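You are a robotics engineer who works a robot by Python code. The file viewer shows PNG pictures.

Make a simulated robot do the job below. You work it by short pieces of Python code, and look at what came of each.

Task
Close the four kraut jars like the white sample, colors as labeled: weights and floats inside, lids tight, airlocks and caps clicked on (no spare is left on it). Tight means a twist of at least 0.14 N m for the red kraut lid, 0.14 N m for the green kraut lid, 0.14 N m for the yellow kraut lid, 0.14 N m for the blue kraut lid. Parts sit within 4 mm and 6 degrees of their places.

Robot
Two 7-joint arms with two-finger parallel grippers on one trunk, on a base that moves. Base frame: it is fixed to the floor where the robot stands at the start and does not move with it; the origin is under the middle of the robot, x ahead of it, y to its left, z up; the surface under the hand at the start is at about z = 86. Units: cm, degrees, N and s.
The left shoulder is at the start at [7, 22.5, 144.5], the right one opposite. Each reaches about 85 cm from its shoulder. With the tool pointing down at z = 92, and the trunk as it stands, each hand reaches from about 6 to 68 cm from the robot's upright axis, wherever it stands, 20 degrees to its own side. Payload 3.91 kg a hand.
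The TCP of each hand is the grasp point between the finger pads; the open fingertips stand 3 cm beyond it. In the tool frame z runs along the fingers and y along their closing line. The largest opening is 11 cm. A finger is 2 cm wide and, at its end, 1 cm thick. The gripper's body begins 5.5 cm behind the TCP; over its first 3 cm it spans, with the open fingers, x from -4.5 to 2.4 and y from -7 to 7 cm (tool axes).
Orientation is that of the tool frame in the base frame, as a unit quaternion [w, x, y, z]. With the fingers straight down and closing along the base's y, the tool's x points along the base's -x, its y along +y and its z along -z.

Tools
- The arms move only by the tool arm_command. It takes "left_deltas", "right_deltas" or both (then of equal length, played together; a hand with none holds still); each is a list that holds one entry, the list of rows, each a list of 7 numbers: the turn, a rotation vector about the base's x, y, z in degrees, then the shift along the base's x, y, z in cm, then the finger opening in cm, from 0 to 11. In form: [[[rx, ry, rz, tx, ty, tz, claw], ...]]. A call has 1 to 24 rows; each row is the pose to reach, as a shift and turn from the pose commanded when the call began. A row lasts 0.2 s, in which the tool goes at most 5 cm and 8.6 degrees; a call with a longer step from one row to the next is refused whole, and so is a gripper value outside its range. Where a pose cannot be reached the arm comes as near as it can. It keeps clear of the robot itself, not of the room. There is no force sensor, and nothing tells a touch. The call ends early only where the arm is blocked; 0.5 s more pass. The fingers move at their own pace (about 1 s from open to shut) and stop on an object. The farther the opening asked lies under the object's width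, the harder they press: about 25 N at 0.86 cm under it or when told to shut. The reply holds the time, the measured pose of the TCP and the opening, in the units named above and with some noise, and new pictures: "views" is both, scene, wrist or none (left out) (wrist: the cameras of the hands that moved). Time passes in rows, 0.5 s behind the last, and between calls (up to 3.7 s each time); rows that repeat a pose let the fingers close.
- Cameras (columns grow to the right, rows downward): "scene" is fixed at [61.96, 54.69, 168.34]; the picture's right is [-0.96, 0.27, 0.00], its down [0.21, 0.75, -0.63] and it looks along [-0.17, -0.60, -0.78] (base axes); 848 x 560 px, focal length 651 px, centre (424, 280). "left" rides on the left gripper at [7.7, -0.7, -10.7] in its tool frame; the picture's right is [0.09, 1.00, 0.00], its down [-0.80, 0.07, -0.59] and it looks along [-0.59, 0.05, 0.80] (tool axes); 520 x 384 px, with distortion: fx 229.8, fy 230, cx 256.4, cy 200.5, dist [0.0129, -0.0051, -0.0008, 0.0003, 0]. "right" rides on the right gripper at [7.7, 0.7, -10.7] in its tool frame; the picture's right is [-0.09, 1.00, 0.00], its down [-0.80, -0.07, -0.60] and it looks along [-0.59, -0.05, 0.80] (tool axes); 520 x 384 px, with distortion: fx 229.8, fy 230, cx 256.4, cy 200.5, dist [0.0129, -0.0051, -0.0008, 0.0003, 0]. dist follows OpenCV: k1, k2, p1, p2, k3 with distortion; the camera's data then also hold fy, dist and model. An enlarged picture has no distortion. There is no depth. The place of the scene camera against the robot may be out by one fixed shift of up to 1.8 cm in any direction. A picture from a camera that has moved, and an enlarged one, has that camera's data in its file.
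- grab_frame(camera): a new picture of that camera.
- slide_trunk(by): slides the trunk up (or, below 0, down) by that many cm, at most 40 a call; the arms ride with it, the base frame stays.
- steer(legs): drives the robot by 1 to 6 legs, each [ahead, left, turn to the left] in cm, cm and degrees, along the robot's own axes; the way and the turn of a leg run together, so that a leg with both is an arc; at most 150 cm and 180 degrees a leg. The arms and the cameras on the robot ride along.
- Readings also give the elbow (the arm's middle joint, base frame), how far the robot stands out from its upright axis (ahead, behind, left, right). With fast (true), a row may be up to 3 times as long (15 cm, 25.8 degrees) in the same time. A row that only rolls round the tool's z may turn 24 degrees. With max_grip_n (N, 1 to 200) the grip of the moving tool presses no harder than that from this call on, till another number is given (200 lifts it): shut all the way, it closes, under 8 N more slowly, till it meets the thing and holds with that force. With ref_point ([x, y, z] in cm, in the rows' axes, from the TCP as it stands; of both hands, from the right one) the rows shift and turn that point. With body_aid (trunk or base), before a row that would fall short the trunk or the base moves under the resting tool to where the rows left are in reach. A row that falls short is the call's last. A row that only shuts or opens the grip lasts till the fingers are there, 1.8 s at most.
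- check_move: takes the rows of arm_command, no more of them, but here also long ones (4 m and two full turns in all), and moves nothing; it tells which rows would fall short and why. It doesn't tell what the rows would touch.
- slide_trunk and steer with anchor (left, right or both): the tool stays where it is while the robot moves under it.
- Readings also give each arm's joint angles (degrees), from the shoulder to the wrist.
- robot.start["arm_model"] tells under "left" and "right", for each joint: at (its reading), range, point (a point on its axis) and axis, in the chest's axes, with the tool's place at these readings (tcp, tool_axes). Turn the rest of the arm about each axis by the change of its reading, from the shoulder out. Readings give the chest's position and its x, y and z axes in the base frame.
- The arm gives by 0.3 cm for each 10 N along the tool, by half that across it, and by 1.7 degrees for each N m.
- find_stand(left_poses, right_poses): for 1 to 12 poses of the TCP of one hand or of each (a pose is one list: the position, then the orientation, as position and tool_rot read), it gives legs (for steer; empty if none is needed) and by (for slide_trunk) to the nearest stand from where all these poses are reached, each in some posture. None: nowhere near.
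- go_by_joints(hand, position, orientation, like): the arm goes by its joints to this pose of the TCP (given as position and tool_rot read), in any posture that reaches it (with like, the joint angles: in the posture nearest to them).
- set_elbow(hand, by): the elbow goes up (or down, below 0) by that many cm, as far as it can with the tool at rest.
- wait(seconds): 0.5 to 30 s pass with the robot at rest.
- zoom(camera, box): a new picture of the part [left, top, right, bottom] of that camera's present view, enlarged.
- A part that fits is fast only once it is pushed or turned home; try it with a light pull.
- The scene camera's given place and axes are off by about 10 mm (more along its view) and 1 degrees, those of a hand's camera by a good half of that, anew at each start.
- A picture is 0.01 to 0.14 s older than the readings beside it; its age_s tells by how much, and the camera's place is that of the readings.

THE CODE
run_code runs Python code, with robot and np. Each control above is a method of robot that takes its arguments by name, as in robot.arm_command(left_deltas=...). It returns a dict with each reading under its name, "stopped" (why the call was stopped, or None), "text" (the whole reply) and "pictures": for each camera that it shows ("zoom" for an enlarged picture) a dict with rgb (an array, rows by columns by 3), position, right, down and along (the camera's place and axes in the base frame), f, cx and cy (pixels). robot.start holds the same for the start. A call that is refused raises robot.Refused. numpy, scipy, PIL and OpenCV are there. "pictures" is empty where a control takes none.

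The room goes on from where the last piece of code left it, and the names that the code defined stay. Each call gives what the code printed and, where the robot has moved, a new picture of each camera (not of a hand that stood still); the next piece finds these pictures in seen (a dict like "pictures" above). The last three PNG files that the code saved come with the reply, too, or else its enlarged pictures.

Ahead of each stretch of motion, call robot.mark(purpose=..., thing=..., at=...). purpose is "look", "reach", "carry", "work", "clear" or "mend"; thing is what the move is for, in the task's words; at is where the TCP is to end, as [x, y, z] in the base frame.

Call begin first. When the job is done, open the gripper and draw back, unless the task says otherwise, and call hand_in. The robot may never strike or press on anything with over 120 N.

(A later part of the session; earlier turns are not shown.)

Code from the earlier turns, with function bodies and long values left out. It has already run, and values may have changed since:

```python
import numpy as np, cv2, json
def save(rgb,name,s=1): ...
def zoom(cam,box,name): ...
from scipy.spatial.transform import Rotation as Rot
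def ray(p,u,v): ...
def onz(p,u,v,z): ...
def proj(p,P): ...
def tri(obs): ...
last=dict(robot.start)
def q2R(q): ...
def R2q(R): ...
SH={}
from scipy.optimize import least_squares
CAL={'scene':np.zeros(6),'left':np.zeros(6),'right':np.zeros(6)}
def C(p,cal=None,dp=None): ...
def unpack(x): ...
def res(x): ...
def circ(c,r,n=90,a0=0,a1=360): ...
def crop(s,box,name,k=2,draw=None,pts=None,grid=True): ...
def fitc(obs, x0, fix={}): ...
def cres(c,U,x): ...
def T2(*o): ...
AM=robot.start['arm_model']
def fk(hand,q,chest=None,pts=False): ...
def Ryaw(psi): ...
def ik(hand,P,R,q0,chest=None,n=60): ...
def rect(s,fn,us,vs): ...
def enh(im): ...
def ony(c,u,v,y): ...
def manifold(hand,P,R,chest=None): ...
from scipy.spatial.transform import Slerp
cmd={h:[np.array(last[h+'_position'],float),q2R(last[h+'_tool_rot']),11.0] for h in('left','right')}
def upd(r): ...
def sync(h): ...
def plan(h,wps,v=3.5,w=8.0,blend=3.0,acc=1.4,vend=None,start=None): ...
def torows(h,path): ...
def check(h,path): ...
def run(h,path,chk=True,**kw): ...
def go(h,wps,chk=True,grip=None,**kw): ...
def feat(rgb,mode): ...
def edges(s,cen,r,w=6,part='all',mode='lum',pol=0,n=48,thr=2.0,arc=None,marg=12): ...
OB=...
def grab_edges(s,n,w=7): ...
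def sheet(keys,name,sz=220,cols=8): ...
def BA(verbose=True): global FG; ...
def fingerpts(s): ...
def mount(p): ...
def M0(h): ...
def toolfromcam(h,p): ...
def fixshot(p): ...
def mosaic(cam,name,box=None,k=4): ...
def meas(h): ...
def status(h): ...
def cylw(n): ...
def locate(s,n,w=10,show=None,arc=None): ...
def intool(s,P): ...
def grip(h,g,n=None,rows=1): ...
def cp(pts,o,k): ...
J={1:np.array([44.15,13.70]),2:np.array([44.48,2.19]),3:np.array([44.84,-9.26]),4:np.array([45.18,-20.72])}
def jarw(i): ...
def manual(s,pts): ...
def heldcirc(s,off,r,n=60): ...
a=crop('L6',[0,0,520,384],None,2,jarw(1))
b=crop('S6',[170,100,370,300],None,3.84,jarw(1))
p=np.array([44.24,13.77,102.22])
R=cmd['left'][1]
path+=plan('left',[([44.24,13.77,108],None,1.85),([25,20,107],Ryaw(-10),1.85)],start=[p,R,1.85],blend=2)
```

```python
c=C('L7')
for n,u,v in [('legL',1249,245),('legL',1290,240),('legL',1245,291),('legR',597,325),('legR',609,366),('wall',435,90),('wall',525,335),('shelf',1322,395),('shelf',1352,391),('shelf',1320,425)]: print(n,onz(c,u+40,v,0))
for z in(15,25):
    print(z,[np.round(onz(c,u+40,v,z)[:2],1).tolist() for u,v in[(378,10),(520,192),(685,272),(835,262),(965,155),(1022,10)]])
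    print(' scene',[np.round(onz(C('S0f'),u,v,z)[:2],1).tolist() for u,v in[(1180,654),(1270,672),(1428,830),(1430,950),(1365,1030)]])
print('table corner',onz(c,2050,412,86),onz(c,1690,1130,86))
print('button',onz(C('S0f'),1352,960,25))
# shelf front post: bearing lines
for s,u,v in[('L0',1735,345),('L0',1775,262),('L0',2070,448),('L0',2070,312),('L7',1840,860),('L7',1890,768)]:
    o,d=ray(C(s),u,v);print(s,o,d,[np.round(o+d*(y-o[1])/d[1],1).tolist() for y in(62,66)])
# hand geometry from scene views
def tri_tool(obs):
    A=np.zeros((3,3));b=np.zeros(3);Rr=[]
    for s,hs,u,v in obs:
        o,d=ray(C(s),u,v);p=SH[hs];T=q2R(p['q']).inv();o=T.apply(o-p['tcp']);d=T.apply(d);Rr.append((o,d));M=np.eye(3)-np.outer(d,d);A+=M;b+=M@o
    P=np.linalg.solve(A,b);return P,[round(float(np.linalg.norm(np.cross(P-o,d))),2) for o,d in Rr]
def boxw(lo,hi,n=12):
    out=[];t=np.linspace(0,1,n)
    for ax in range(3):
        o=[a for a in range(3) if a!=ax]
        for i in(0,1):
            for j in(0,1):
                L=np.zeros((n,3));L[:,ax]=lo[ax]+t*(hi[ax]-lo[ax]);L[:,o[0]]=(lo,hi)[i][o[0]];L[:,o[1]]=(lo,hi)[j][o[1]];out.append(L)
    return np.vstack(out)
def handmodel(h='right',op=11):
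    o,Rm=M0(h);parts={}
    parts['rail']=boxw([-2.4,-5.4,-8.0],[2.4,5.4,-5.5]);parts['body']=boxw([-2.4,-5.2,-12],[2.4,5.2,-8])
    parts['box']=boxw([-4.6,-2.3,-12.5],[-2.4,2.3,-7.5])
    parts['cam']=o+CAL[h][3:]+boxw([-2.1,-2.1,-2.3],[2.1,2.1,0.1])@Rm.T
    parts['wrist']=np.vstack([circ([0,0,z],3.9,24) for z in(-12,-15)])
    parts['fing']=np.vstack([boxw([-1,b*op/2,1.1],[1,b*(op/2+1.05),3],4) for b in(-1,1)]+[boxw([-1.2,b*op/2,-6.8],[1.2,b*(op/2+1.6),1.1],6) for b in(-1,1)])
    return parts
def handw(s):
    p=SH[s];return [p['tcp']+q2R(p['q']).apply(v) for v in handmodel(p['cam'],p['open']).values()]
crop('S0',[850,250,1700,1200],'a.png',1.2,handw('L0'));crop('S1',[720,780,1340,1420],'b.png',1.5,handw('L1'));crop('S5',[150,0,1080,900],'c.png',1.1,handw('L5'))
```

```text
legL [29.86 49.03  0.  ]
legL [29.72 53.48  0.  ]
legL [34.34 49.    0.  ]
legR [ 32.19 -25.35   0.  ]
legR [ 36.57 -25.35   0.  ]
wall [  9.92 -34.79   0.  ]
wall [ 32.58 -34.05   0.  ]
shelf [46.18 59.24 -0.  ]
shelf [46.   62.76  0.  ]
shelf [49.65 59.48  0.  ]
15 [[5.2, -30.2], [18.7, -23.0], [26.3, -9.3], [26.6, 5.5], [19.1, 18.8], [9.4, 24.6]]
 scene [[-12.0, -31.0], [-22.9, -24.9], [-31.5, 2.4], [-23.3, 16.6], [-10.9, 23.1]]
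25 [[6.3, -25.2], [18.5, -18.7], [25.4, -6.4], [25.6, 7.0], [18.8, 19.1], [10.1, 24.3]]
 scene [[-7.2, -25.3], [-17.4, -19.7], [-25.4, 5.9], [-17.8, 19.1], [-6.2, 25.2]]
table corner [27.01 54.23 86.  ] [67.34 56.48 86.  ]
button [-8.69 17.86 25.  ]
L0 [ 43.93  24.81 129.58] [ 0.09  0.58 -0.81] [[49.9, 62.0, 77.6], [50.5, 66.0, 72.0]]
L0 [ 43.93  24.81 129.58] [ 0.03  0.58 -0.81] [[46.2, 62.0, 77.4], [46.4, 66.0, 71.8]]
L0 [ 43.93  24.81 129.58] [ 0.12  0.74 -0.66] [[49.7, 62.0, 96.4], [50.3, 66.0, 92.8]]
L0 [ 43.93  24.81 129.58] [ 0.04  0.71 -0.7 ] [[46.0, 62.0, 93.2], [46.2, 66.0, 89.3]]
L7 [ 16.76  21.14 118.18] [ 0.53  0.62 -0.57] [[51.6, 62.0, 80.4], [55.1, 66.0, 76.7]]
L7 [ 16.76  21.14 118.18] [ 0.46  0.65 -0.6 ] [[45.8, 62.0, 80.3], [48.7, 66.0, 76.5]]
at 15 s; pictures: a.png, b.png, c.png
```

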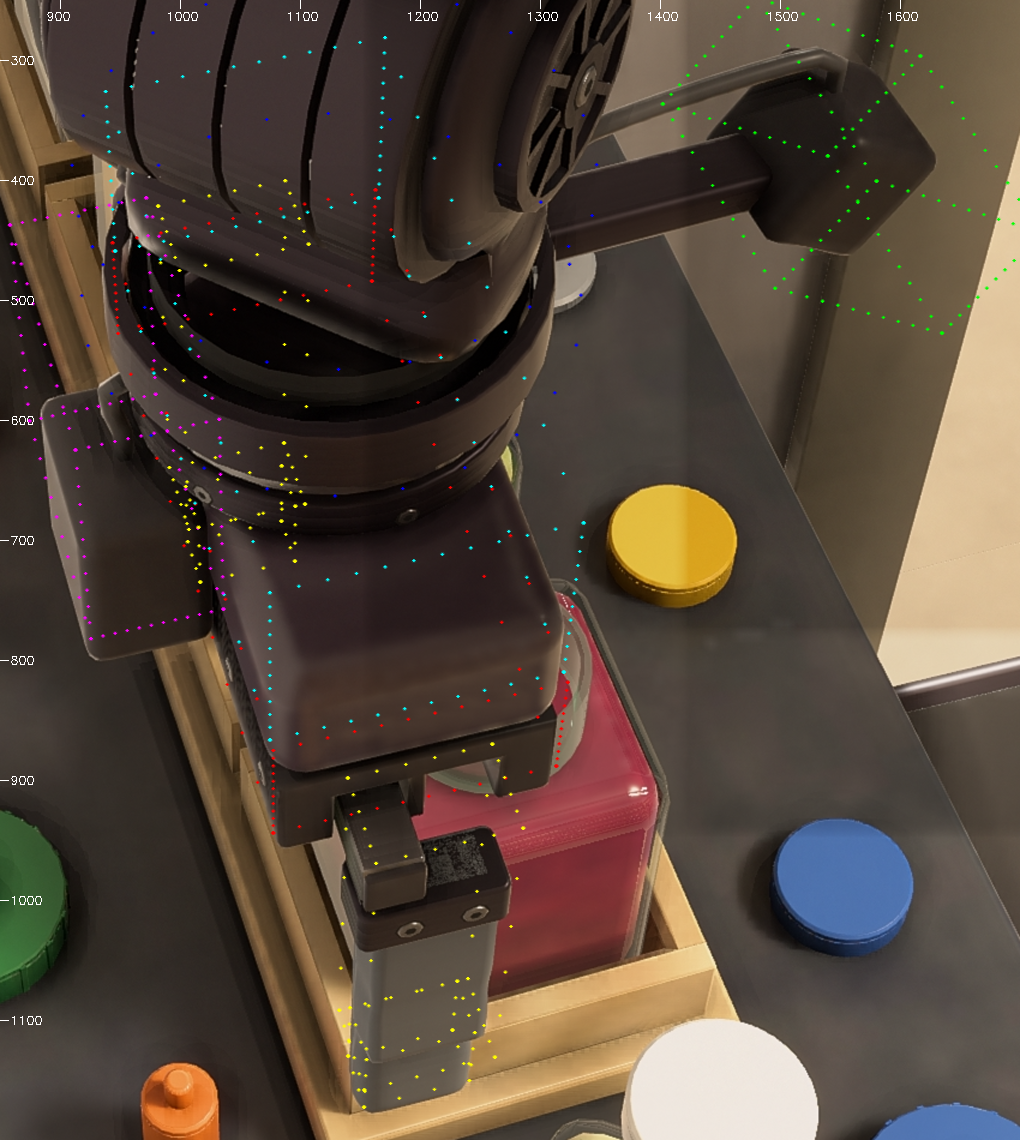

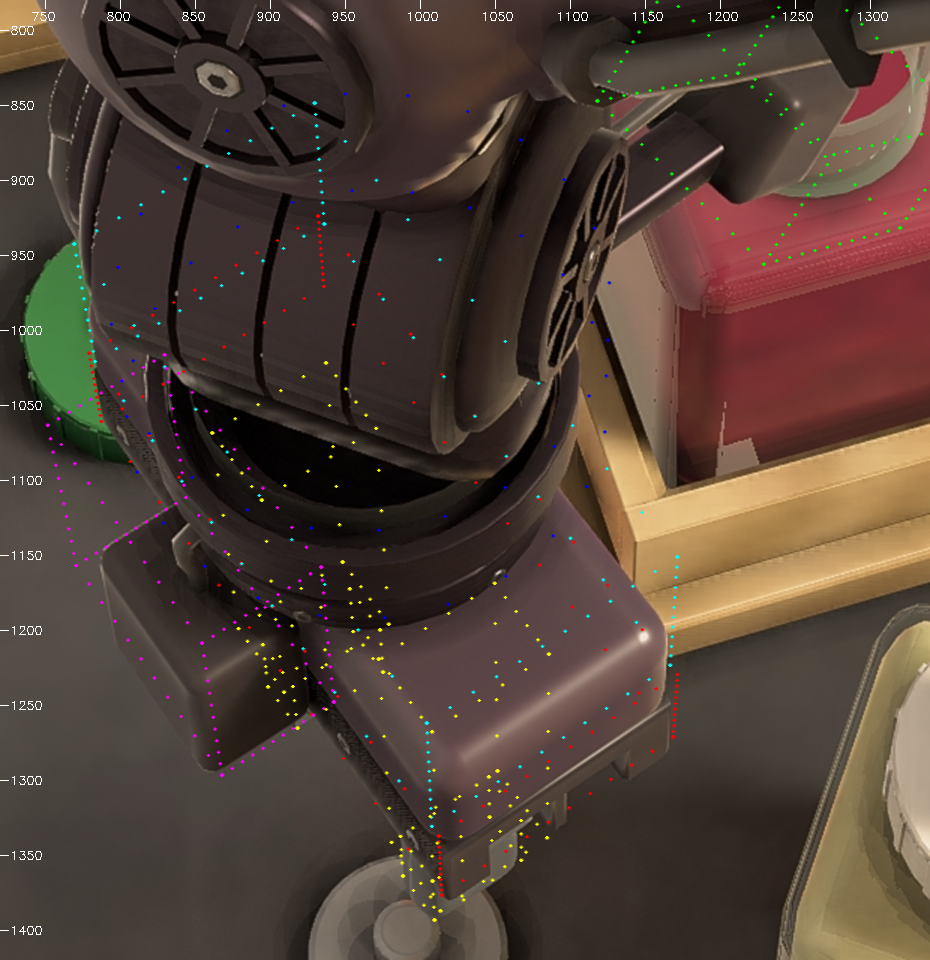

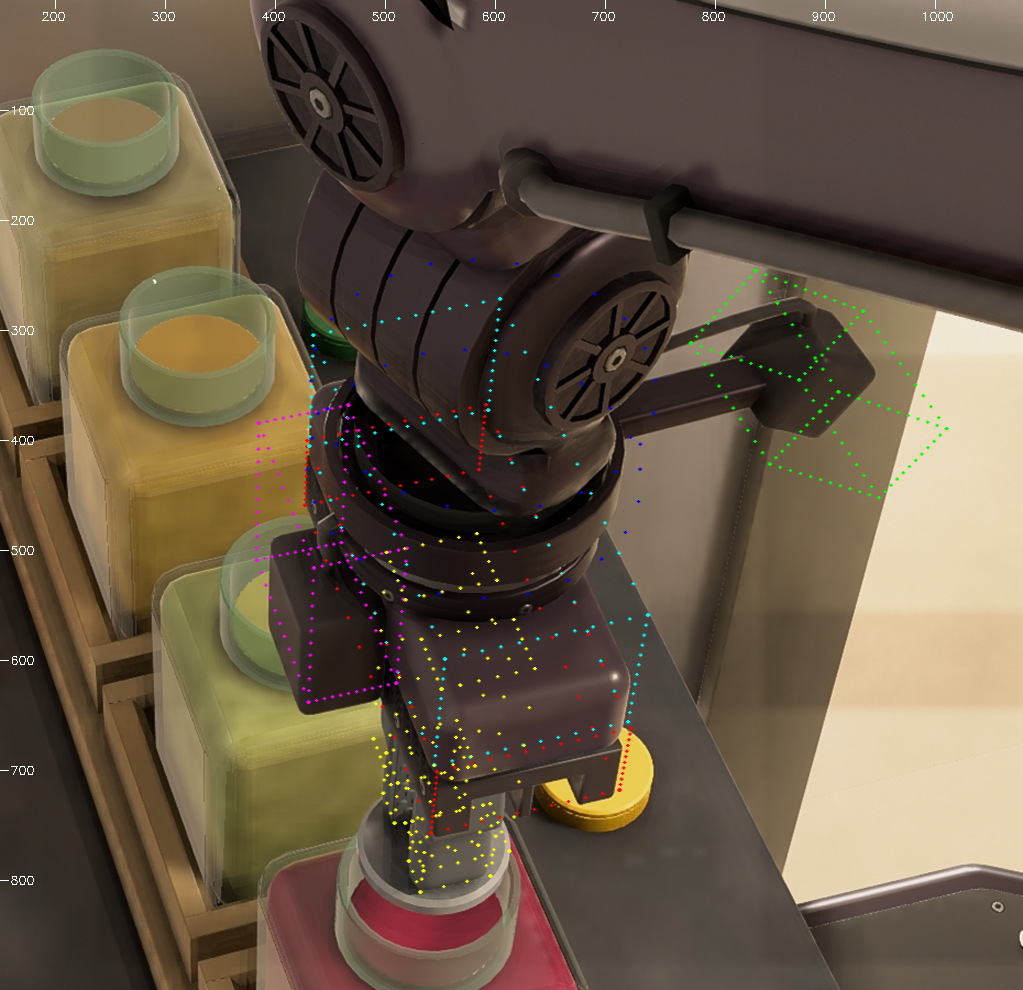

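```python
crop('S7',[490,160,800,790],'a.png',2.6)
crop('R0',[800,660,1950,1000],'b.png',1.6)
crop('L5',[1500,480,2080,1040],'c.png',2.4)
```

```text
at 15 s; pictures: a.png, b.png, c.png
```

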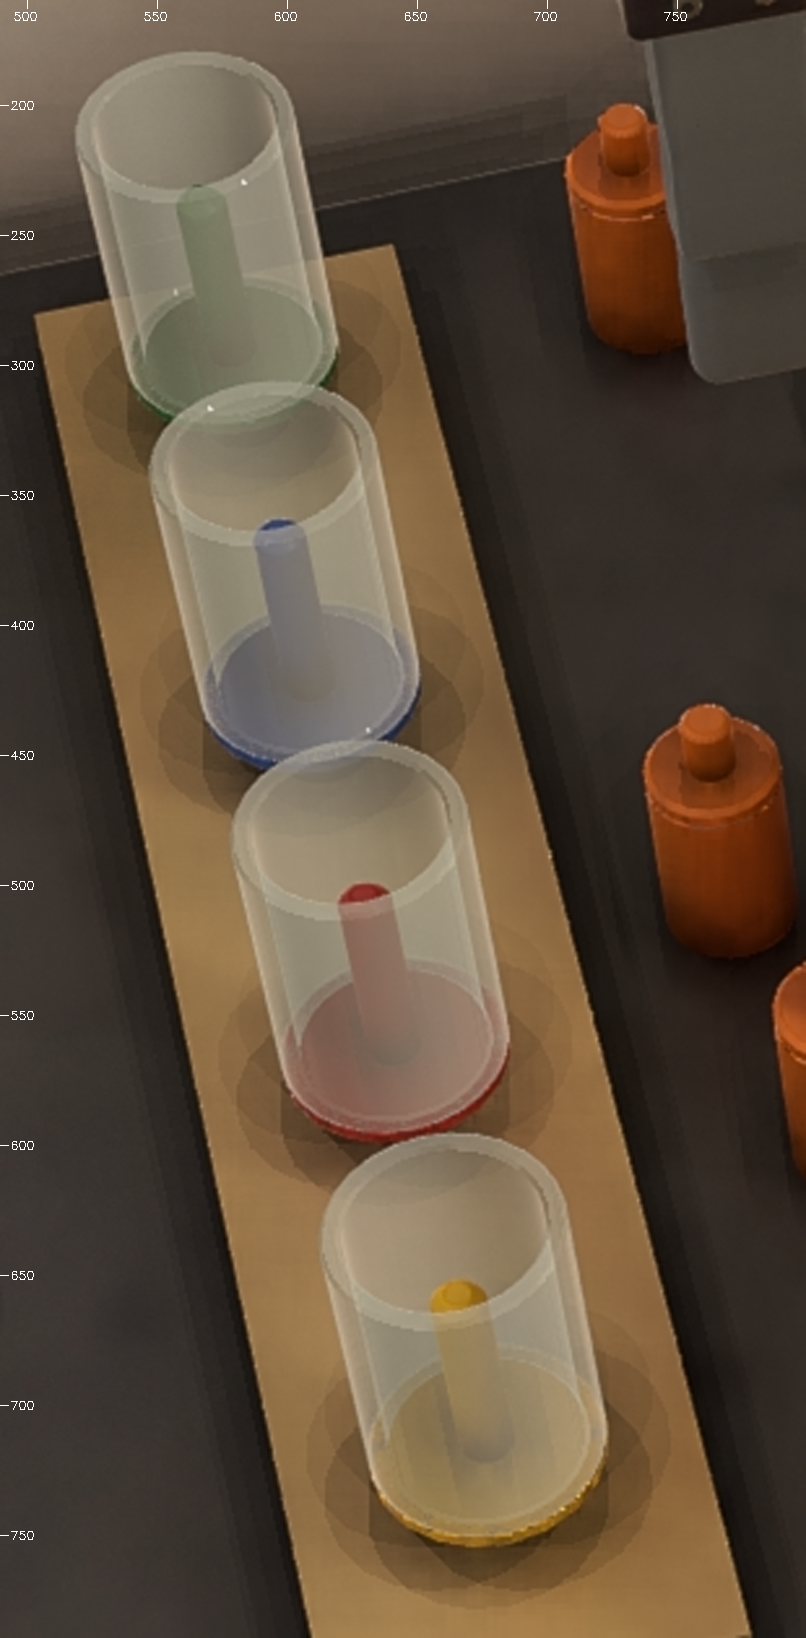

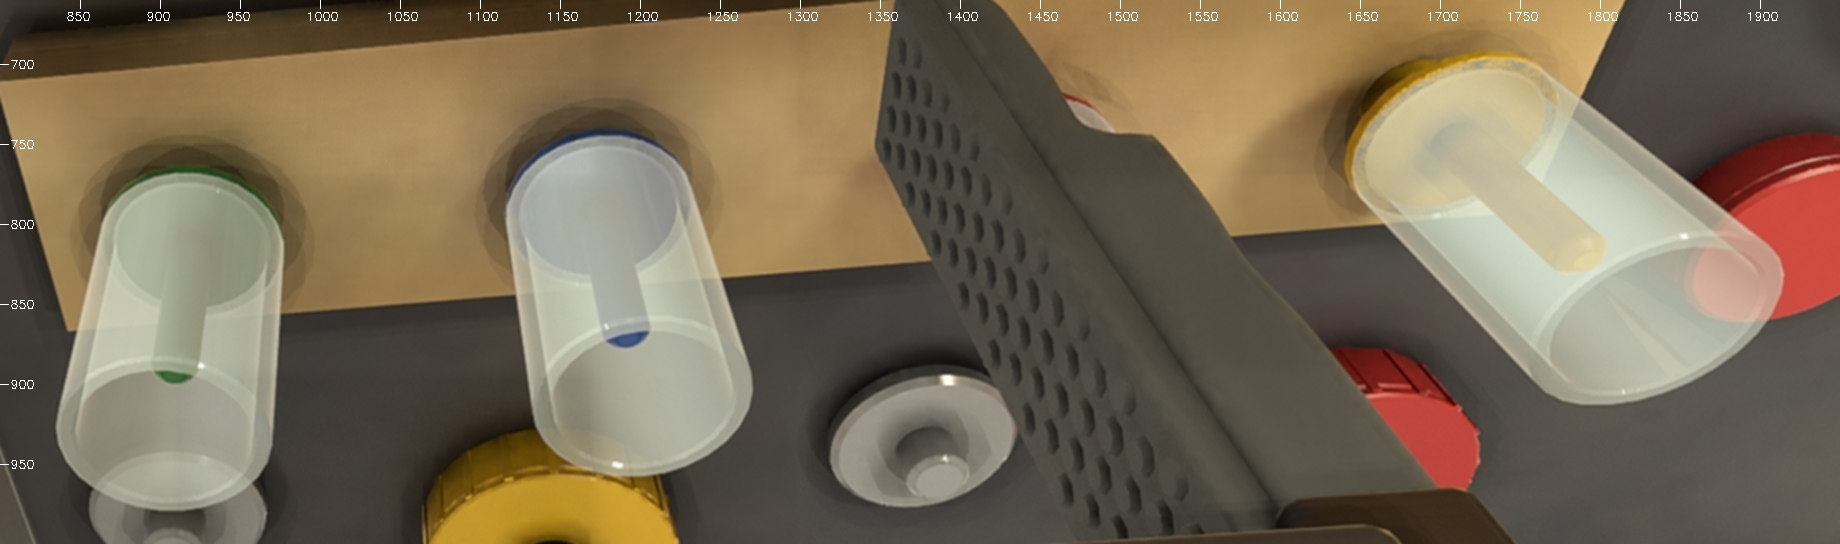

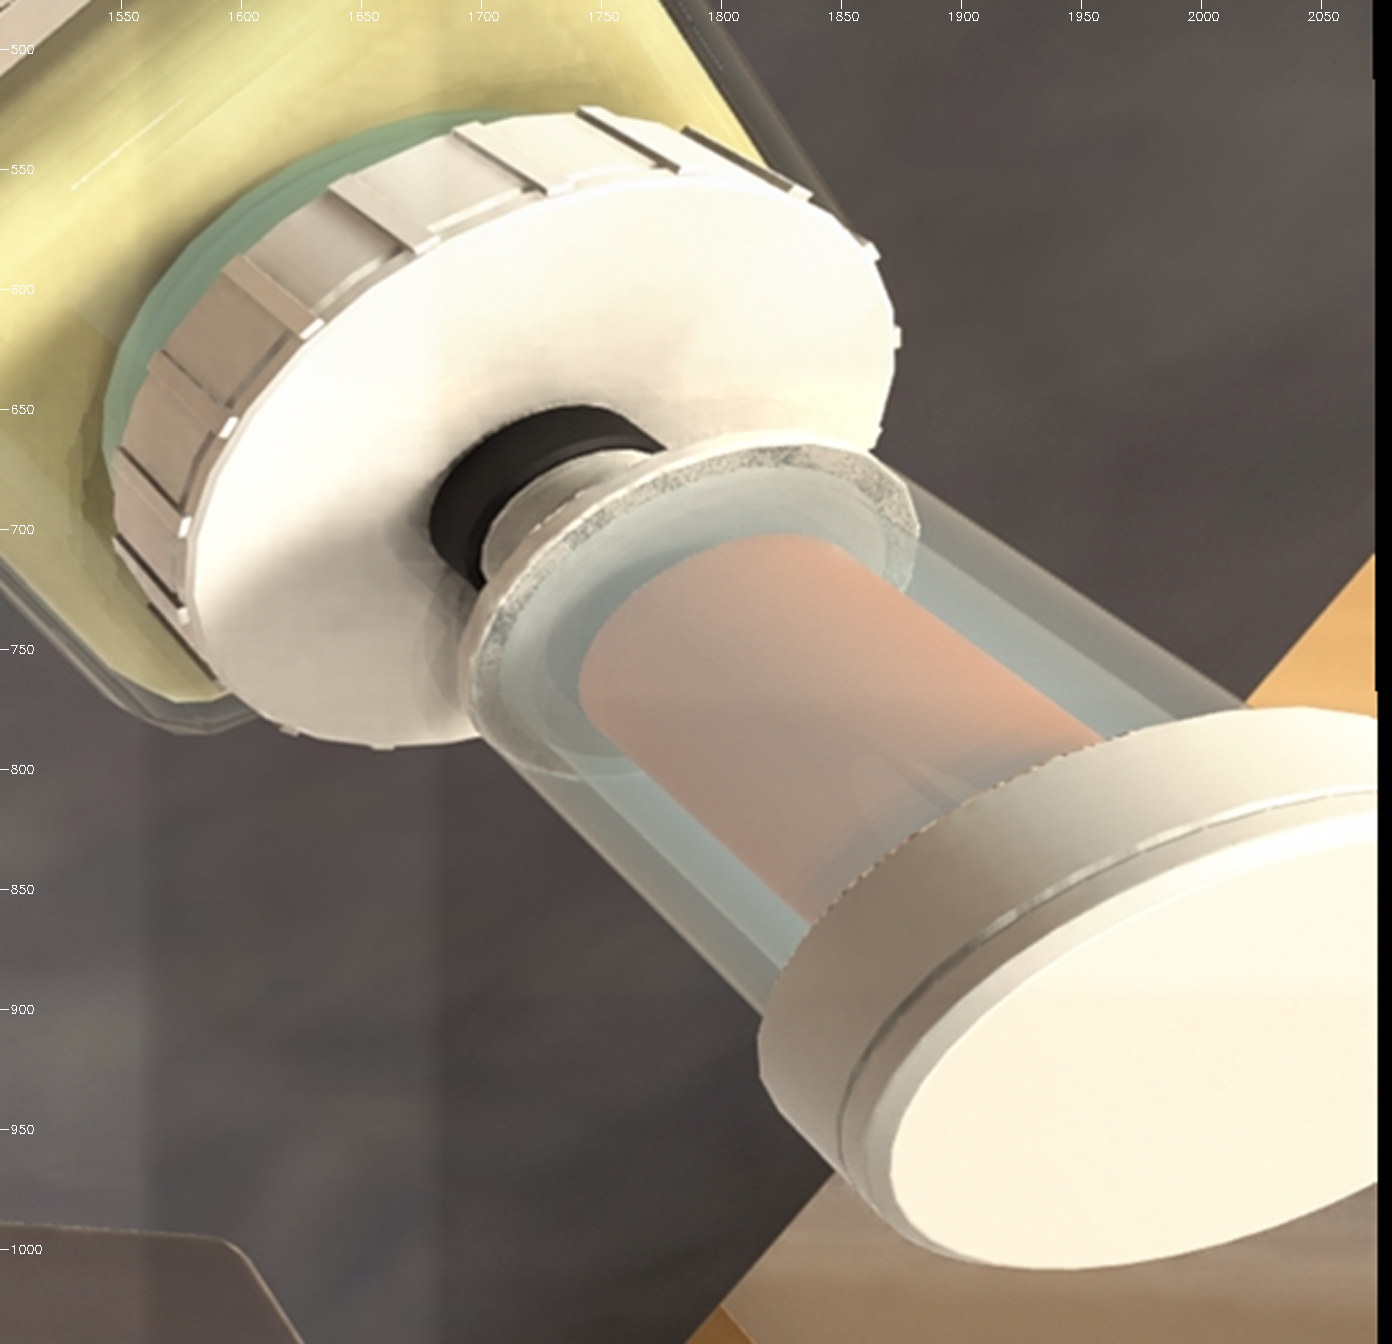

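```python
A_=lambda p:cp(p,(490,160),2.6);B_=lambda p:cp(p,(800,660),1.6);C_=lambda p:cp(p,(1500,480),2.4)
ay=fitc([('S7',A_([(455,1133),(320,1245),(568,1215),(430,1330),(370,1160),(530,1153)])),('R0',B_([(1783,280),(1700,232),(1532,365),(1600,404),(1700,378)]))],[61,-3,94,1.8]);print('ay',ay)
ab=fitc([('S7',A_([(275,381),(150,480),(376,445),(255,545),(200,404)])),('R0',B_([(752,390),(650,316),(533,410),(635,476),(720,445)]))],[61,-17,94,1.8]);print('ab',ab)
ag=fitc([('S7',A_([(195,51),(76,135),(293,110),(175,203),(120,72)])),('R0',B_([(57,430),(165,357),(272,440),(165,511)]))],[61,-24,94,1.8]);print('ag',ag)
ar=fitc([('S7',A_([(365,740),(231,840),(468,815),(345,919),(285,762)])),('L0',[(66,522),(135,586),(178,545)])],[61,-10,94,1.8]);print('ar',ar)
print('tube tops',T2(('S7',*A_([(458,1294)])[0]),('R0',*B_([(1581,250)])[0])),T2(('S7',*A_([(279,530)])[0]),('R0',*B_([(626,334)])[0])))
print('floor',fitc([('S7',A_([(485,1547),(372,1480),(607,1450),(420,1535),(560,1518)])),('R0',B_([(1345,165),(1385,90),(1490,52)]))],[61,-3,89,1.8]))
sc=[44.3,29.5]
lt=fitc([('S0',[(1313,1290),(1345,1357),(1410,1392),(1477,1382),(1523,1330),(1335,1228)]),('L5',C_([(190,600),(260,400),(420,262),(650,180),(830,215),(896,340),(385,745)]))],[44.5,29.5,99,3]);print('s lid top',lt)
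fx={0:lt[0][0],1:lt[0][1]}
print('s lid bottom',fitc([('L5',C_([(115,470),(185,310),(280,225),(400,155),(530,115),(640,118)]))],[44.5,29.5,97,3],{**fx,3:lt[0][3]}))
print('s grommet base',fitc([('L5',C_([(429,520),(470,440),(575,404)]))],[44.5,29.5,99,.9],{**fx,3:0.9}))
print('s grommet top/collar',fitc([('L5',C_([(482,560),(520,485),(620,449)]))],[44.5,29.5,99,.8],fx))
print('s cup bottom',fitc([('L5',C_([(458,660),(520,560),(650,460),(790,429)]))],[44.5,29.5,100,1.8],{**fx,3:ay[0][3]}))
print('s cap bottom',fitc([('L5',C_([(757,1040),(810,922),(950,812),(1100,740),(1290,707)]))],[44.5,29.5,105,2.05],{**fx,3:2.05}))
print('s cap top',fitc([('L5',C_([(890,1170),(960,1030),(1150,895),(1370,840),(1050,1268)])),('S0',[(1375,1172),(1451,1101),(1529,1175),(1452,1241)])],[44.5,29.5,106,2]))
print('lid on table',fitc([('L1',[(160,240),(190,155),(300,145),(400,215),(460,340),(425,430),(345,440),(215,365)]),('S0',[(737,990),(822,923),(905,990),(822,1069)])],[58.15,9.4,87.65,3]))
# does a min-norm IK reproduce what the left arm did?
q=np.array(robot.start['left_joint angles']);P0=np.array([52.1,25.1,118.4]);a0=0
for P1,a1 in[([56,25.2,99],20),([57.4,23.8,89.8],20),([57.2,23.5,101],18),([44.2,13.7,105.6],0),([25,20,107],-10)]:
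    for t in np.linspace(0,1,12)[1:]: q,e=ik('left',P0+t*(np.array(P1)-P0),Ryaw(a0+t*(a1-a0)),q,[0.3,0,144.7])
    P0=np.array(P1);a0=a1;print(P1,np.round(q))
```

```text
ay (array([60.9 , -2.47, 94.21,  1.67]), 0.45142963172282696)
ab (array([ 61.14, -17.46,  94.2 ,   1.68]), 0.42802062270453195)
ag (array([ 61.24, -24.94,  94.23,   1.69]), 0.4028125808395867)
ar (array([61.02, -9.96, 94.16,  1.69]), 6.121130269163918)
tube tops (array([60.85, -2.54, 92.6 ]), [0.06, 0.06]) (array([ 61.11, -17.48,  92.69]), [0.0, 0.0])
floor (array([60.93, -2.49, 89.02,  1.67]), 0.5958428439433321)
s lid top (array([44.33, 29.48, 98.93,  2.95]), 0.6525106652751341)
s lid bottom (array([44.33, 29.48, 97.4 ,  2.95]), 0.9680077358914778)
s grommet base (array([44.33, 29.48, 98.99,  0.9 ]), 1.4211508618860718)
s grommet top/collar (array([44.33, 29.48, 99.57,  0.75]), 0.23283587398314218)
s cup bottom (array([ 44.33,  29.48, 100.98,   1.67]), 1.5682983994681252)
s cap bottom (array([ 44.33,  29.48, 105.32,   2.05]), 1.2168265833782665)
s cap top (array([ 44.34,  29.46, 106.45,   1.95]), 1.4342896688379099)
lid on table (array([58.09,  9.48, 87.51,  2.98]), 1.900746027478501)
[56, 25.2, 99] [  78.   31. -108.   61.  -63.    2.  142.]
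[57.4, 23.8, 89.8] [  66.   15. -113.   32.  -55.   10.  136.]
[57.2, 23.5, 101] [  80.   28. -108.   59.  -66.    3.  141.]
[44.2, 13.7, 105.6] [  83.   35. -105.   99.  -72.   -8.  153.]
[25, 20, 107] [  82.   60. -113.  139.  -72.  -25.  156.]
at 15 s; pictures: none, as the robot has not moved
```

```python
AL={'y':np.array([60.9,-2.48]),'r':np.array([61.02,-9.97]),'b':np.array([61.13,-17.46]),'g':np.array([61.24,-24.94])}
OB['wD']=['wt',34.21,-10.26]
def Rg(psi,tau=0): return Ryaw(psi)*Rot.from_euler('y',-tau,degrees=True)   # tau>0: wrist leans to the camera side
print(Rg(-60,12).apply([0,0,-1]),Rg(-60,12).apply([1,0,0]))
def ikb(P,R,q0,base,j3=None,hand='right'):
    B=Rot.from_euler('z',base[2],degrees=True);Pl=B.inv().apply(np.array(P,float)-[base[0],base[1],0]);Rl=B.inv()*R;ch=[0.3,0,144.7+base[3]]
    q=np.array(q0,float)
    if j3 is not None:
        for k in range(25):
            q[2]+=np.clip(j3-q[2],-4,4);q,e=ik(hand,Pl,Rl,q,ch,8)
    q,e=ik(hand,Pl,Rl,q,ch)
    Jp=[B.apply(p)+[base[0],base[1],0] for p,a in fk(hand,q,ch,True)[2]]
    return q,e,Jp
KEY=[('wB',[70.46,-9.55,89.85],0,0),('J2',[44.5,2.2,106.5],0,0),('wC',[71.6,-27.1,89.8],-60,12),('J4',[45.2,-20,106.5],-30,12),('wD',[34.2,-10.3,89.85],20,0),('wDup',[36,-10,106],20,0),('fD',[54.3,-27,92.6],-70,8),('yl',[72.6,-18.3,89.3],200,0),('rl',[71.8,-.3,89.3],250,0),('bl',[33.8,26,89.3],320,0),('blup',[34,20,106],300,0),('J4',[45.2,-20.7,102],100,0),('ag',[61.2,-24.9,95],0,0),('J2hi',[44.5,2.2,113],0,0),('J4hi',[45.2,-20.7,114],0,0)]
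for base in[(12.5,24,15,-10),(11,23,20,-10),(13,23.5,5,-15)]:
    print(base)
    for n,P,psi,tau in KEY:
        q,e,Jp=ikb(P,Rg(psi,tau),[80,30,-115,80,-60,0,140-psi],base,-122);print(' ',n,np.round(q),round(e,2),'elbow',np.round(Jp[3],1))
```

```text
[-0.1   0.18  0.98] [-0.49  0.85 -0.21]
(12.5, 24, 15, -10)
  wB [  85.   60. -122.   71.  -55.    9.  119.] 0.0 elbow [ 47.4 -16.  132.1]
  J2 [ 140.   86. -147.  144.  -84.   -1.  161.] 1.44 elbow [ 36.2 -23.9 136.1]
  wC [  80.   66. -122.   54.  -49.    8.  162.] 0.0 elbow [ 45.  -18.3 131.1]
  J4 [ 99. 134. -98. 131. -84. -14. 131.] 0.0 elbow [ 12.5 -23.1 131.1]
  wD [  57.  112. -122.  132.  -29.  -25.   86.] 0.0 elbow [ 24.  -25.7 138.9]
  wDup [ 87. 135. -97. 144. -84.  -2.  94.] 2.43 elbow [ 11.8 -22.9 135.3]
  fD [  92.  102. -122.   93.  -58.  -10.  166.] 0.0 elbow [ 28.5 -25.8 133.3]
  yl [  80.   58. -122.   52.  -54.   19.  -94.] 0.0 elbow [ 47.8 -15.3 130.6]
  rl [  85.   49. -122.   71.  -55.    8. -120.] 0.0 elbow [ 50.7 -11.5 131.7]
  bl [  76.   10. -122.  119.  -66.  -29. -109.] 0.0 elbow [ 53.7   7.8 126.2]
  blup [  92.   22. -100.  144.  -84.   -2.  -74.] 2.07 elbow [ 55.1   2.3 135.4]
  J4 [  98.  124. -106.  118.  -84.   -9.   -1.] 0.0 elbow [ 17.2 -24.8 131.7]
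  ag [  96.   89. -122.   79.  -64.    5.   97.] 0.0 elbow [ 35.3 -24.2 133.7]
  J2hi [ 154.   73. -147.  144.  -84.   18.  168.] 3.22 elbow [ 38.1 -21.8 142.8]
  J4hi [ 65. 129. -66. 125. -84.  15. 105.] 0.0 elbow [ 16.6 -23.7 142.7]
(11, 23, 20, -10)
  wB [  85.   65. -122.   71.  -55.    9.  120.] 0.0 elbow [ 47.4 -16.  132.3]
  J2 [ 50.  95. -57. 144. -84.  -1. 160.] 1.54 elbow [ 35.5 -24.  135.9]
  wC [  79.   71. -122.   55.  -48.    8.  163.] 0.0 elbow [ 45.1 -18.2 131.4]
  J4 [ 98. 140. -97. 131. -84. -14. 130.] 0.0 elbow [ 12.5 -22.8 131.1]
  wD [  53.  114. -122.  132.  -25.  -24.   87.] 0.0 elbow [ 26.4 -25.3 140.1]
  wDup [ 87. 141. -97. 144. -84.  -2.  93.] 2.42 elbow [ 11.6 -22.6 135.3]
  fD [  91.  107. -121.   93.  -58.  -10.  165.] 0.0 elbow [ 28.5 -25.7 133.3]
  yl [  80.   63. -122.   53.  -53.   20.  -93.] 0.0 elbow [ 47.9 -15.3 130.9]
  rl [  85.   55. -122.   72.  -55.    8. -119.] 0.0 elbow [ 50.8 -11.5 131.8]
  bl [  76.   15. -122.  120.  -64.  -28. -108.] 0.0 elbow [ 54.    8.4 126.7]
  blup [  92.   27. -100.  144.  -84.   -2.  -73.] 2.24 elbow [ 55.3   2.6 135.4]
  J4 [  97.  130. -105.  118.  -84.   -9.   -1.] 0.0 elbow [ 17.1 -24.6 131.7]
  ag [  96.   94. -122.   79.  -65.    4.   96.] 0.0 elbow [ 35.2 -24.2 133.4]
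  J2hi [ 152.   71. -147.  144.  -84.   17.  172.] 4.49 elbow [ 40.9 -20.  143.2]
  J4hi [ 67. 134. -69. 125. -84.  15. 105.] 0.0 elbow [ 16.6 -23.4 142.7]
(13, 23.5, 5, -15)
  wB [  92.   46. -122.   69.  -61.   12.  120.] 0.0 elbow [ 45.7 -16.8 129.1]
  J2 [ 122.   69. -116.  144.  -84.   11.  168.] 0.32 elbow [ 35.2 -24.7 135.5]
  wC [  88.   54. -122.   54.  -57.    7.  161.] 0.0 elbow [ 43.  -19.7 127.8]
  J4 [ 81. 115. -77. 133. -84.  -3. 144.] 0.0 elbow [ 13.7 -27.2 131.7]
  wD [  81.  111. -122.  138.  -58.  -27.   94.] 0.0 elbow [ 15.4 -27.7 129.9]
  wDup [ 63. 115. -64. 144. -84.  14. 107.] 3.33 elbow [ 15.  -27.1 135.2]
  fD [ 101.   89. -122.   95.  -68.  -10.  171.] 0.0 elbow [ 26.7 -28.  128.9]
  yl [  87.   45. -122.   49.  -62.   20.  -95.] 0.0 elbow [ 46.  -16.2 127.4]
  rl [  91.   35. -122.   68.  -61.   12. -119.] 0.0 elbow [ 48.8 -11.8 128.9]
  bl [  91.   -3. -121.  122.  -62.  -15. -104.] 0.0 elbow [ 51.4   7.6 128.8]
  blup [101.  16. -89. 144. -84.  10. -77.] 0.68 elbow [ 51.2  -2.3 135.1]
  J4 [ 76. 107. -82. 121. -84.   1.   9.] 0.0 elbow [ 17.7 -28.1 131.4]
  ag [ 102.   75. -122.   80.  -71.    7.  100.] 0.0 elbow [ 34.  -25.9 130.5]
  J2hi [ 147.   65. -125.  144.  -84.   28.  168.] 0.48 elbow [ 32.8 -24.1 140.6]
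  J4hi [ 147.   80. -147.  112.  -84.    9.  123.] 14.96 elbow [ 29.2 -27.2 133.8]
at 15 s; pictures: none, as the robot has not moved
```

```python
def ikn(P,R,q0,base,hand='left',n=40,j3=-116):
    # damped IK with a weak pull of the posture towards j3 and away from limits
    B=Rot.from_euler('z',base[2],degrees=True);Pl=B.inv().apply(np.array(P,float)-[base[0],base[1],0]);Rm=(B.inv()*R).as_matrix();ch=[0.3,0,144.7+base[3]]
    lo,hi=np.array(AM[hand]['range']).T;q0=np.clip(np.array(q0,float),lo+.01,hi-.01)
    def f(q):
        p,Rt=fk(hand,q,ch);return np.r_[Pl-p,20*Rot.from_matrix(Rm@Rt.T).as_rotvec(),(q-q0)*0.002,(q[2]-j3)*0.001,max(0,-q[4]-74)*0.01,max(0,20-q[3])*0.01]
    so=least_squares(f,q0,bounds=(lo,hi),max_nfev=n);q=so.x
    return q,np.linalg.norm(so.fun[:6]),[B.apply(p)+[base[0],base[1],0] for p,a in fk(hand,q,ch,True)[2]]
def simkeys(keys,base,q=None):
    q=np.array([85,35,-115,95,-65,-5,100.]) if q is None else q;print('base',base)
    for n,P,psi,tau in keys:
        for _ in range(2): q,e,Jp=ikn(P,Rg(psi,tau),q,base)
        print('  %-6s'%n,np.round(q).astype(int),round(e,2),'elbow',np.round(Jp[3],1))
KA=[('wD',[34.2,-10.3,89.85],-20,0),('J2',[44.5,2.2,106.5],-20,0),('wB',[70.46,-9.55,89.85],-20,0),('J3',[44.8,-9.3,106.5],-20,0),('wC',[71.6,-27.1,89.8],-60,12),('J4',[45.2,-20,106.5],-60,12),('fD',[54.3,-27,92.6],-70,8),('ag',[61.2,-24.9,102],-70,8),('fA',[53.8,18.2,92.5],-60,0),('yl',[72.6,-18.3,89.3],-20,0),('J3',[44.8,-9.3,102],-60,0),('gl',[58.1,9.4,89.3],-20,0),('J2',[44.5,2.2,106],-20,0)]
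KB=[('fA',[53.8,18.2,92.5],-20,0),('gl',[58.1,9.4,89.3],-20,0),('J2',[44.5,2.2,106],-20,0),('rl',[71.8,-.3,89.3],-20,0),('J1',[44.15,13.7,106],-20,0),('bl',[33.8,26,89.3],-20,0),('blup',[34,5,106],-40,0),('J4',[45.2,-20.7,102],-60,0),('ag',[61.2,-24.6,95],-60,10),('ab',[61.1,-17.5,95],-60,0),('J1hi',[44.15,13.7,113],-20,0),('rc',[65.8,7.2,89.3],-20,0),('bc',[33,15.4,89.3],-20,0),('yc',[33.7,2.4,89.3],-20,0),('ycup',[36,-3,113],-20,0),('gc',[35.4,-21.4,89.3],-20,0),('J4hi',[45.2,-20.7,114],-30,0)]
for b in[(12,-1.5,-27,-10),(9,0,-35,-12)]: simkeys(KA,b)
for b in[(9,-1,-12,-10),(7,-1,-15,-12)]: simkeys(KB,b)
```

```text
base (12, -1.5, -27, -10)
  wD     [ 38  27 -81 114 -84 -48 172] 2.62 elbow [ 49.2  18.3 113. ]
  J2     [ 86  65 -92 144 -84  -3 172] 2.39 elbow [ 53.2  32.3 133.5]
  wB     [  80   25 -111   63  -64    3  137] 0.0 elbow [ 57.9  12.8 128.9]
  J3     [ 84  40 -89 124 -84  -1 172] 4.47 elbow [ 58.   20.4 132. ]
  wC     [  78   -5 -124   31  -49   18  105] 0.0 elbow [ 52.3  -1.4 127.3]
  J4     [ 104   16 -107  116  -67   -5  157] 0.0 elbow [ 56.8   7.9 141.1]
  fD     [  90    2 -122   77  -52    2  124] 0.0 elbow [ 54.8   1.  133.4]
  ag     [ 100   10 -119   79  -58   12  118] 0.0 elbow [ 56.3   5.  139. ]
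  fA     [  90   89 -126  122  -59  -18   85] 0.0 elbow [ 44.   41.  133.4]
  yl     [  77    0 -122   29  -62   20  134] 0.0 elbow [ 53.5   0.5 127.1]
  J3     [ 100   27 -113  125  -70   -3  152] 0.0 elbow [ 58.2  13.9 138.5]
  gl     [  87   64 -126  110  -53  -13  139] 0.0 elbow [ 53.4  32.  132.7]
  J2     [ 84  65 -91 144 -84  -5 172] 2.3 elbow [ 53.2  32.3 133.1]
base (9, 0, -35, -12)
  wD     [ 36  36 -73 118 -84 -44 172] 3.21 elbow [ 49.5  18.9 112.4]
  J2     [ 100   74 -101  144  -84    3  172] 2.16 elbow [ 52.1  31.7 134. ]
  wB     [  85   34 -117   67  -61    8  140] 0.0 elbow [ 57.5  12.4 129.5]
  J3     [ 90  50 -91 125 -84   4 172] 4.37 elbow [ 57.1  20.4 132.4]
  wC     [  84    7 -129   40  -45   21  112] 0.0 elbow [ 53.   -1.1 128.1]
  J4     [ 112   25 -113  119  -64    0  158] 0.0 elbow [ 55.4   8.2 142.3]
  fD     [  95   11 -126   81  -50    5  127] 0.0 elbow [ 54.4   0.8 133.9]
  ag     [ 105   19 -123   81  -57   15  119] 0.0 elbow [ 55.4   5.  139.1]
  fA     [  90  100 -121  123  -63  -16   84] 0.0 elbow [ 41.7  40.9 131.5]
  yl     [  79   11 -114   32  -66   16  131] 0.0 elbow [ 53.8   1.1 126. ]
  J3     [ 101   40 -111  127  -74   -2  151] 0.0 elbow [ 57.4  15.1 136.4]
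  gl     [  88   75 -123  111  -57  -12  137] 0.0 elbow [ 51.5  32.6 131.1]
  J2     [  98   74 -100  144  -84    2  172] 2.06 elbow [ 52.1  31.7 133.6]
base (9, -1, -12, -10)
  fA     [  85   60 -115  107  -63  -11  127] 0.0 elbow [ 41.8  40.6 132.2]
  gl     [  80   40 -113   91  -61   -8  133] 0.0 elbow [ 47.4  32.  129.7]
  J2     [  96   36 -101  127  -81    0  172] 0.02 elbow [ 48.5  30.2 136.8]
  rl     [  83    3 -133   40  -53   26  131] 0.0 elbow [ 49.5  13.4 129.3]
  J1     [ 117   59 -125  139  -72    0  157] 0.0 elbow [ 40.8  40.7 141.1]
  bl     [  86   92 -141  132  -43  -33  107] 0.0 elbow [ 26.7  48.9 133. ]
  blup   [ 92  33 -99 144 -84  -3 172] 1.04 elbow [ 49.1  28.6 135.4]
  J4     [  95  -10 -108   82  -72    8  134] 0.0 elbow [ 47.6   6.7 136.8]
  ag     [  86  -19 -124   42  -54   17  112] 0.0 elbow [ 45.4   2.8 131.5]
  ab     [  88  -13 -124   48  -63   21  108] 0.0 elbow [ 47.    5.4 132.6]
  J1hi   [ 136   59 -128  142  -74   16  160] 0.0 elbow [ 38.   41.2 146. ]
  rc     [  91   23 -134   73  -48   13  137] 0.0 elbow [ 50.3  23.6 133.8]
  bc     [  86   52 -143  134  -44  -37  149] 0.0 elbow [ 44.2  37.8 131.7]
  yc     [  64   30 -109  121  -73  -36  172] 0.0 elbow [ 46.8  27.5 122.3]
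  ycup   [ 98  30 -88 130 -84  15 172] 5.67 elbow [ 49.4  27.1 138.2]
  gc     [  67  -14 -105   75  -75  -19  172] 0.0 elbow [ 44.1   5.  122.8]
  J4hi   [ 114   -8 -104   87  -74   25  168] 0.0 elbow [ 45.7   7.9 146.1]
base (7, -1, -15, -12)
  fA     [  87   64 -114  108  -65   -9  127] 0.0 elbow [ 40.5  40.4 131.1]
  gl     [  83   44 -113   92  -63   -6  132] 0.0 elbow [ 46.4  31.9 129. ]
  J2     [ 109   39 -111  128  -74    6  172] 0.0 elbow [ 46.6  29.8 139.9]
  rl     [  85    7 -133   40  -55   28  129] 0.0 elbow [ 48.8  13.2 128.5]
  J1     [ 125   63 -129  138  -74    5  155] 0.0 elbow [ 38.8  40.8 140. ]
  bl     [  91  101 -140  134  -51  -32  107] 0.0 elbow [ 23.1  48.7 130.9]
  blup   [ 97  39 -98 144 -84   3 170] 1.46 elbow [ 47.7  29.1 135.4]
  J4     [  99   -5 -108   84  -72   11  134] 0.0 elbow [ 46.8   6.8 136.5]
  ag     [  89  -14 -124   44  -55   19  112] 0.0 elbow [ 45.    2.9 131. ]
  ab     [  91   -8 -124   50  -63   23  108] 0.0 elbow [ 46.4   5.4 132.1]
  J1hi   [ 147   60 -136  141  -75   21  157] 0.0 elbow [ 35.7  40.8 145.3]
  rc     [  95   25 -138   74  -47   16  138] 0.0 elbow [ 49.3  23.  133.7]
  bc     [  92   58 -144  137  -47  -34  149] 0.0 elbow [ 42.3  38.5 131.5]
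  yc     [  62   36 -102  124  -79  -35  172] 0.01 elbow [ 45.2  28.6 120.1]
  ycup   [104  34 -90 130 -84  20 172] 5.26 elbow [ 47.8  27.  138.8]
  gc     [  67   -9 -100   78  -79  -21  172] 0.0 elbow [ 43.8   5.5 120.9]
  J4hi   [ 117   -4 -105   87  -74   28  166] 0.0 elbow [ 44.4   8.1 145.6]
at 15 s; pictures: none, as the robot has not moved
```

```python
def boxs(lo,hi,st=0.6):
    g=[np.linspace(min(a,b),max(a,b),max(2,int(abs(b-a)/st)+2)) for a,b in zip(lo,hi)]
    G=np.stack(np.meshgrid(*g,indexing='ij'),-1);m=np.zeros(G.shape[:3],bool);m[[0,-1]]=True;m[:,[0,-1]]=True;m[:,:,[0,-1]]=True
    return G[m]
_HC={}
def cloud(h,op):
    key=(h,round(op,1))
    if key not in _HC:
        o,Rm=M0(h);d={}
        d['rail']=boxs([-2.4,-5.35,-10.5],[2.4,5.35,-5.4],1.0);d['box']=boxs([-4.55,-2.1,-11.5],[-2.4,2.1,-6.9],1.0)
        d['cam']=np.vstack([o+CAL[h][3:]*[1,0,1]+boxs([-1.5,-1.5,-2.5],[1.5,1.5,0.2],0.8)@Rm.T,boxs([3,-1.3,-12.8],[8,0.6,-11],1.0)])
        d['wrist']=np.vstack([circ([0,0,z],r,20) for z,r in((-11,3.7),(-14,3.8),(-17,5.2),(-19,5.8),(-22,5.8),(-26,6.0),(-29,5.5))])
        d['tip']=np.vstack([boxs([-1,b*op/2,1.1],[1,b*(op/2+1.05),3],0.5) for b in(-1,1)])
        d['fing']=np.vstack([boxs([-1.15,b*op/2,-6.8],[1.15,b*(op/2+1.55),1.1],0.8) for b in(-1,1)])
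        _HC[key]=(np.vstack(list(d.values())),np.concatenate([[k]*len(v) for k,v in d.items()]))
    return _HC[key]
def sd_cyl(P,xy,r,z0,z1):
    a=np.linalg.norm(P[:,:2]-xy,axis=1)-r;b=np.maximum(P[:,2]-z1,z0-P[:,2]);return np.hypot(np.maximum(a,0),np.maximum(b,0))+np.minimum(np.maximum(a,b),0)
def sd_box(P,xy,half,yaw,z0,z1,rr=0):
    c_,s_=np.cos(np.radians(yaw)),np.sin(np.radians(yaw));v=P[:,:2]-xy;u=np.abs(np.c_[v@[c_,s_],v@[-s_,c_]])-(np.array(half)-rr)
    a=np.linalg.norm(np.maximum(u,0),axis=1)+np.minimum(u.max(1),0)-rr;b=np.maximum(P[:,2]-z1,z0-P[:,2]);return np.hypot(np.maximum(a,0),np.maximum(b,0))+np.minimum(np.maximum(a,b),0)
W={'table':('b',[53.7,12.2],[25.2,43.5],1.6,82,86),'wall':('b',[45,-43.64],[46,10],1.8,0,250),'back':('b',[89.2,10],[10,90],1.5,0,250),'shelf':('b',[62,100],[16.5,41],1.6,0,220),
'rack':('b',[44.67,-3.5],[5.6,23.3],1.7,86,90.2),'board':('b',[61.08,-13.7],[3,14.5],0.9,86,87.75),
'sample':('b',[44.33,29.48],[3.95,3.95],52,86,96.8,0.8),'sample_lid':('c',[44.33,29.48],3.1,96,99.6),'sample_top':('c',[44.33,29.48],2.1,99,106.5)}
for i in J: W['jar%d'%i]=('b',J[i],[3.9,3.9],1.7,86,98.4,0.8);W['neck%d'%i]=('c',J[i],2.6,98,100.45)
for k in AL: W['a'+k]=('c',AL[k],1.7,87.7,94.22)
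for n,o in OB.items():
    if n not in('wA','wA2'): W[n]=('c',o[1:3],*{'grom':(3.1,86,87.6),'cap':(2.05,86,87.1),'wt':(2.1,86,87.6),'flo':(1.06,86,90.4)}[o[0]])
def sdf(n,P):
    w=W[n];return sd_cyl(P,np.array(w[1]),*w[2:]) if w[0]=='c' else sd_box(P,np.array(w[1]),*w[2:])
def clear(h,path,skip=(),held=None,op=None,thr=1.5,start=None):
    best={};prev=cmd[h] if start is None else start
    for i,row in enumerate(path):
        for t in(0.5,1):
            p=prev[0]+(row[0]-prev[0])*t;R=Slerp([0,1],Rot.concatenate([prev[1],row[1]]))(t)
            Q,lab=cloud(h,op if op is not None else row[2])
            if held is not None: Q=np.vstack([Q,held]);lab=np.r_[lab,['held']*len(held)]
            P=p+R.apply(Q)
            for n in W:
                if n in skip: continue
                d=sdf(n,P);j=int(np.argmin(d))
                if d[j]<best.get(n,(99,))[0]: best[n]=(round(float(d[j]),2),str(lab[j]),i)
        prev=row
    print('clearance',len(path),'rows',dict(sorted(((k,v) for k,v in best.items() if v[0]<thr),key=lambda a:a[1][0])))
def resample(path,start,N):
    A=[start]+list(path);t=np.linspace(0,1,len(A));sl=Slerp(t,Rot.concatenate([a[1] for a in A]));P=np.array([a[0] for a in A]);G=[a[2] for a in A]
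    return [(np.array([np.interp(s,t,P[:,k]) for k in range(3)]),sl(s),float(np.interp(s,t,G))) for s in np.linspace(0,1,N+1)[1:]]
for n in('bl','yc','wD'): print(n,OB[n][1:3]);locate('L7',n,12)
for n in('bl','yc','wD'): locate('S7',n,8)
pr=plan('right',[([52.5,-21,105],Rg(0,10),11),([22,-20,105],Rg(0,8),11),([13,-19,96],Rg(0),11),([12,-19,82],Rg(0),11)],v=4.2)
pl=plan('left',[([33,-4,106],Rg(-25),3.2),([34.3,-10.25,101],Rg(-35),3.2),([34.3,-10.25,92.6],Rg(-35),3.2)])
pl=resample(pl,cmd['left'],len(pr))
clear('right',pr,thr=4);clear('left',pl,thr=4)
print(robot.check_move(left_deltas=[torows('left',pl)],right_deltas=[torows('right',pr)])['text'])
simkeys([('wD',[34.2,-10.3,89.85],-35,0),('up',[34.2,-10.3,106],-35,0),('J2',[44.5,2.2,106.5],-20,0)],(0,0,0,0),np.array(last['left_joint angles']))
```

```text
bl [33.80133381542614, 25.95728644789351]
bl [33.64 26.02] n 37 med 0.26
yc [33.73369481552708, 2.368632317730593]
yc [33.58  2.56] n 42 med 0.83
wD [34.21, -10.26]
wD [34.07 -9.93] n 45 med 0.32
bl [33.8  25.96] n 41 med 0.04
yc [33.72  2.37] n 42 med 0.82
wD [ 34.23 -10.19] n 48 med 0.37
clearance 18 rows {'neck3': (2.79, 'tip', 4), 'neck4': (3.2, 'tip', 3), 'jar3': (3.58, 'tip', 4), 'jar4': (3.72, 'tip', 3)}
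clearance 18 rows {'jar3': (1.54, 'rail', 17), 'wD': (2.0, 'tip', 17), 'rack': (2.53, 'fing', 17), 'neck3': (3.26, 'rail', 16), 'table': (3.6, 'tip', 17)}
right hand would fall short: row 5, 6, 7, 8, 9, 10, 11 (row 5: the arm would meet the robot's body; short by 1.2 cm and 0.0 degrees; another posture of the arm reaches the last pose; with body_aid the robot looks for a place from which the rows are in reach)
base (0, 0, 0, 0)
  wD     [  59  -10 -110   62  -63  -21  127] 0.0 elbow [ 31.6  15.5 128.7]
  up     [  83   -7 -106   88  -74   -6  150] 0.0 elbow [ 36.3  17.  140.4]
  J2     [  87   14 -109   89  -71   -3  145] 0.0 elbow [ 36.5  27.9 142.5]
at 15 s; pictures: scene
```

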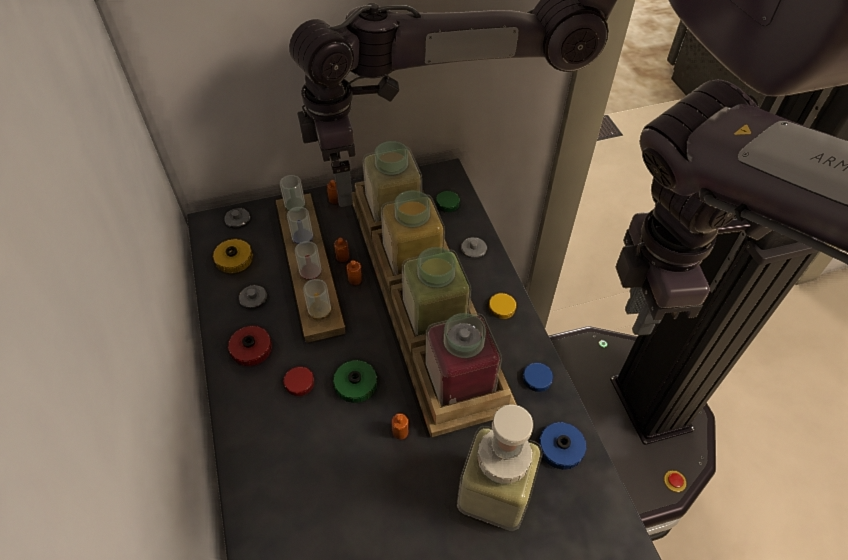

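```python
OB['wD'][1:3]=[34.2,-10.15]
for z,tau in[(104,14),(103,14),(104,20),(103,20)]:
    pr=plan('right',[([52,-21,z],Rg(0,tau),11),([22,-20,z],Rg(0,tau*0.7),11),([13,-19,95],Rg(0),11),([12,-19,82],Rg(0),11)],v=4.2)
    pl=plan('left',[([32.5,-4,104],Rg(-20),3.2),([34.3,-10.15,100],Rg(-22),3.2),([34.3,-10.15,92.4],Rg(-22),3.2)])
    pl=resample(pl,cmd['left'],len(pr))
    t=robot.check_move(left_deltas=[torows('left',pl)],right_deltas=[torows('right',pr)])['text'];print(z,tau,t)
    clear('right',pr,thr=4)
    if 'every row' in t: break
clear('left',pl,thr=4)
```

```text
104 14 every row is in reach
clearance 18 rows {'neck3': (2.41, 'tip', 4), 'jar3': (2.61, 'tip', 5), 'jar4': (2.77, 'tip', 3), 'neck4': (2.87, 'tip', 4)}
clearance 18 rows {'wD': (1.8, 'tip', 17), 'jar3': (1.88, 'box', 17), 'rack': (2.87, 'fing', 17), 'neck3': (2.97, 'box', 16), 'table': (3.4, 'tip', 17)}
at 15 s; pictures: scene
```

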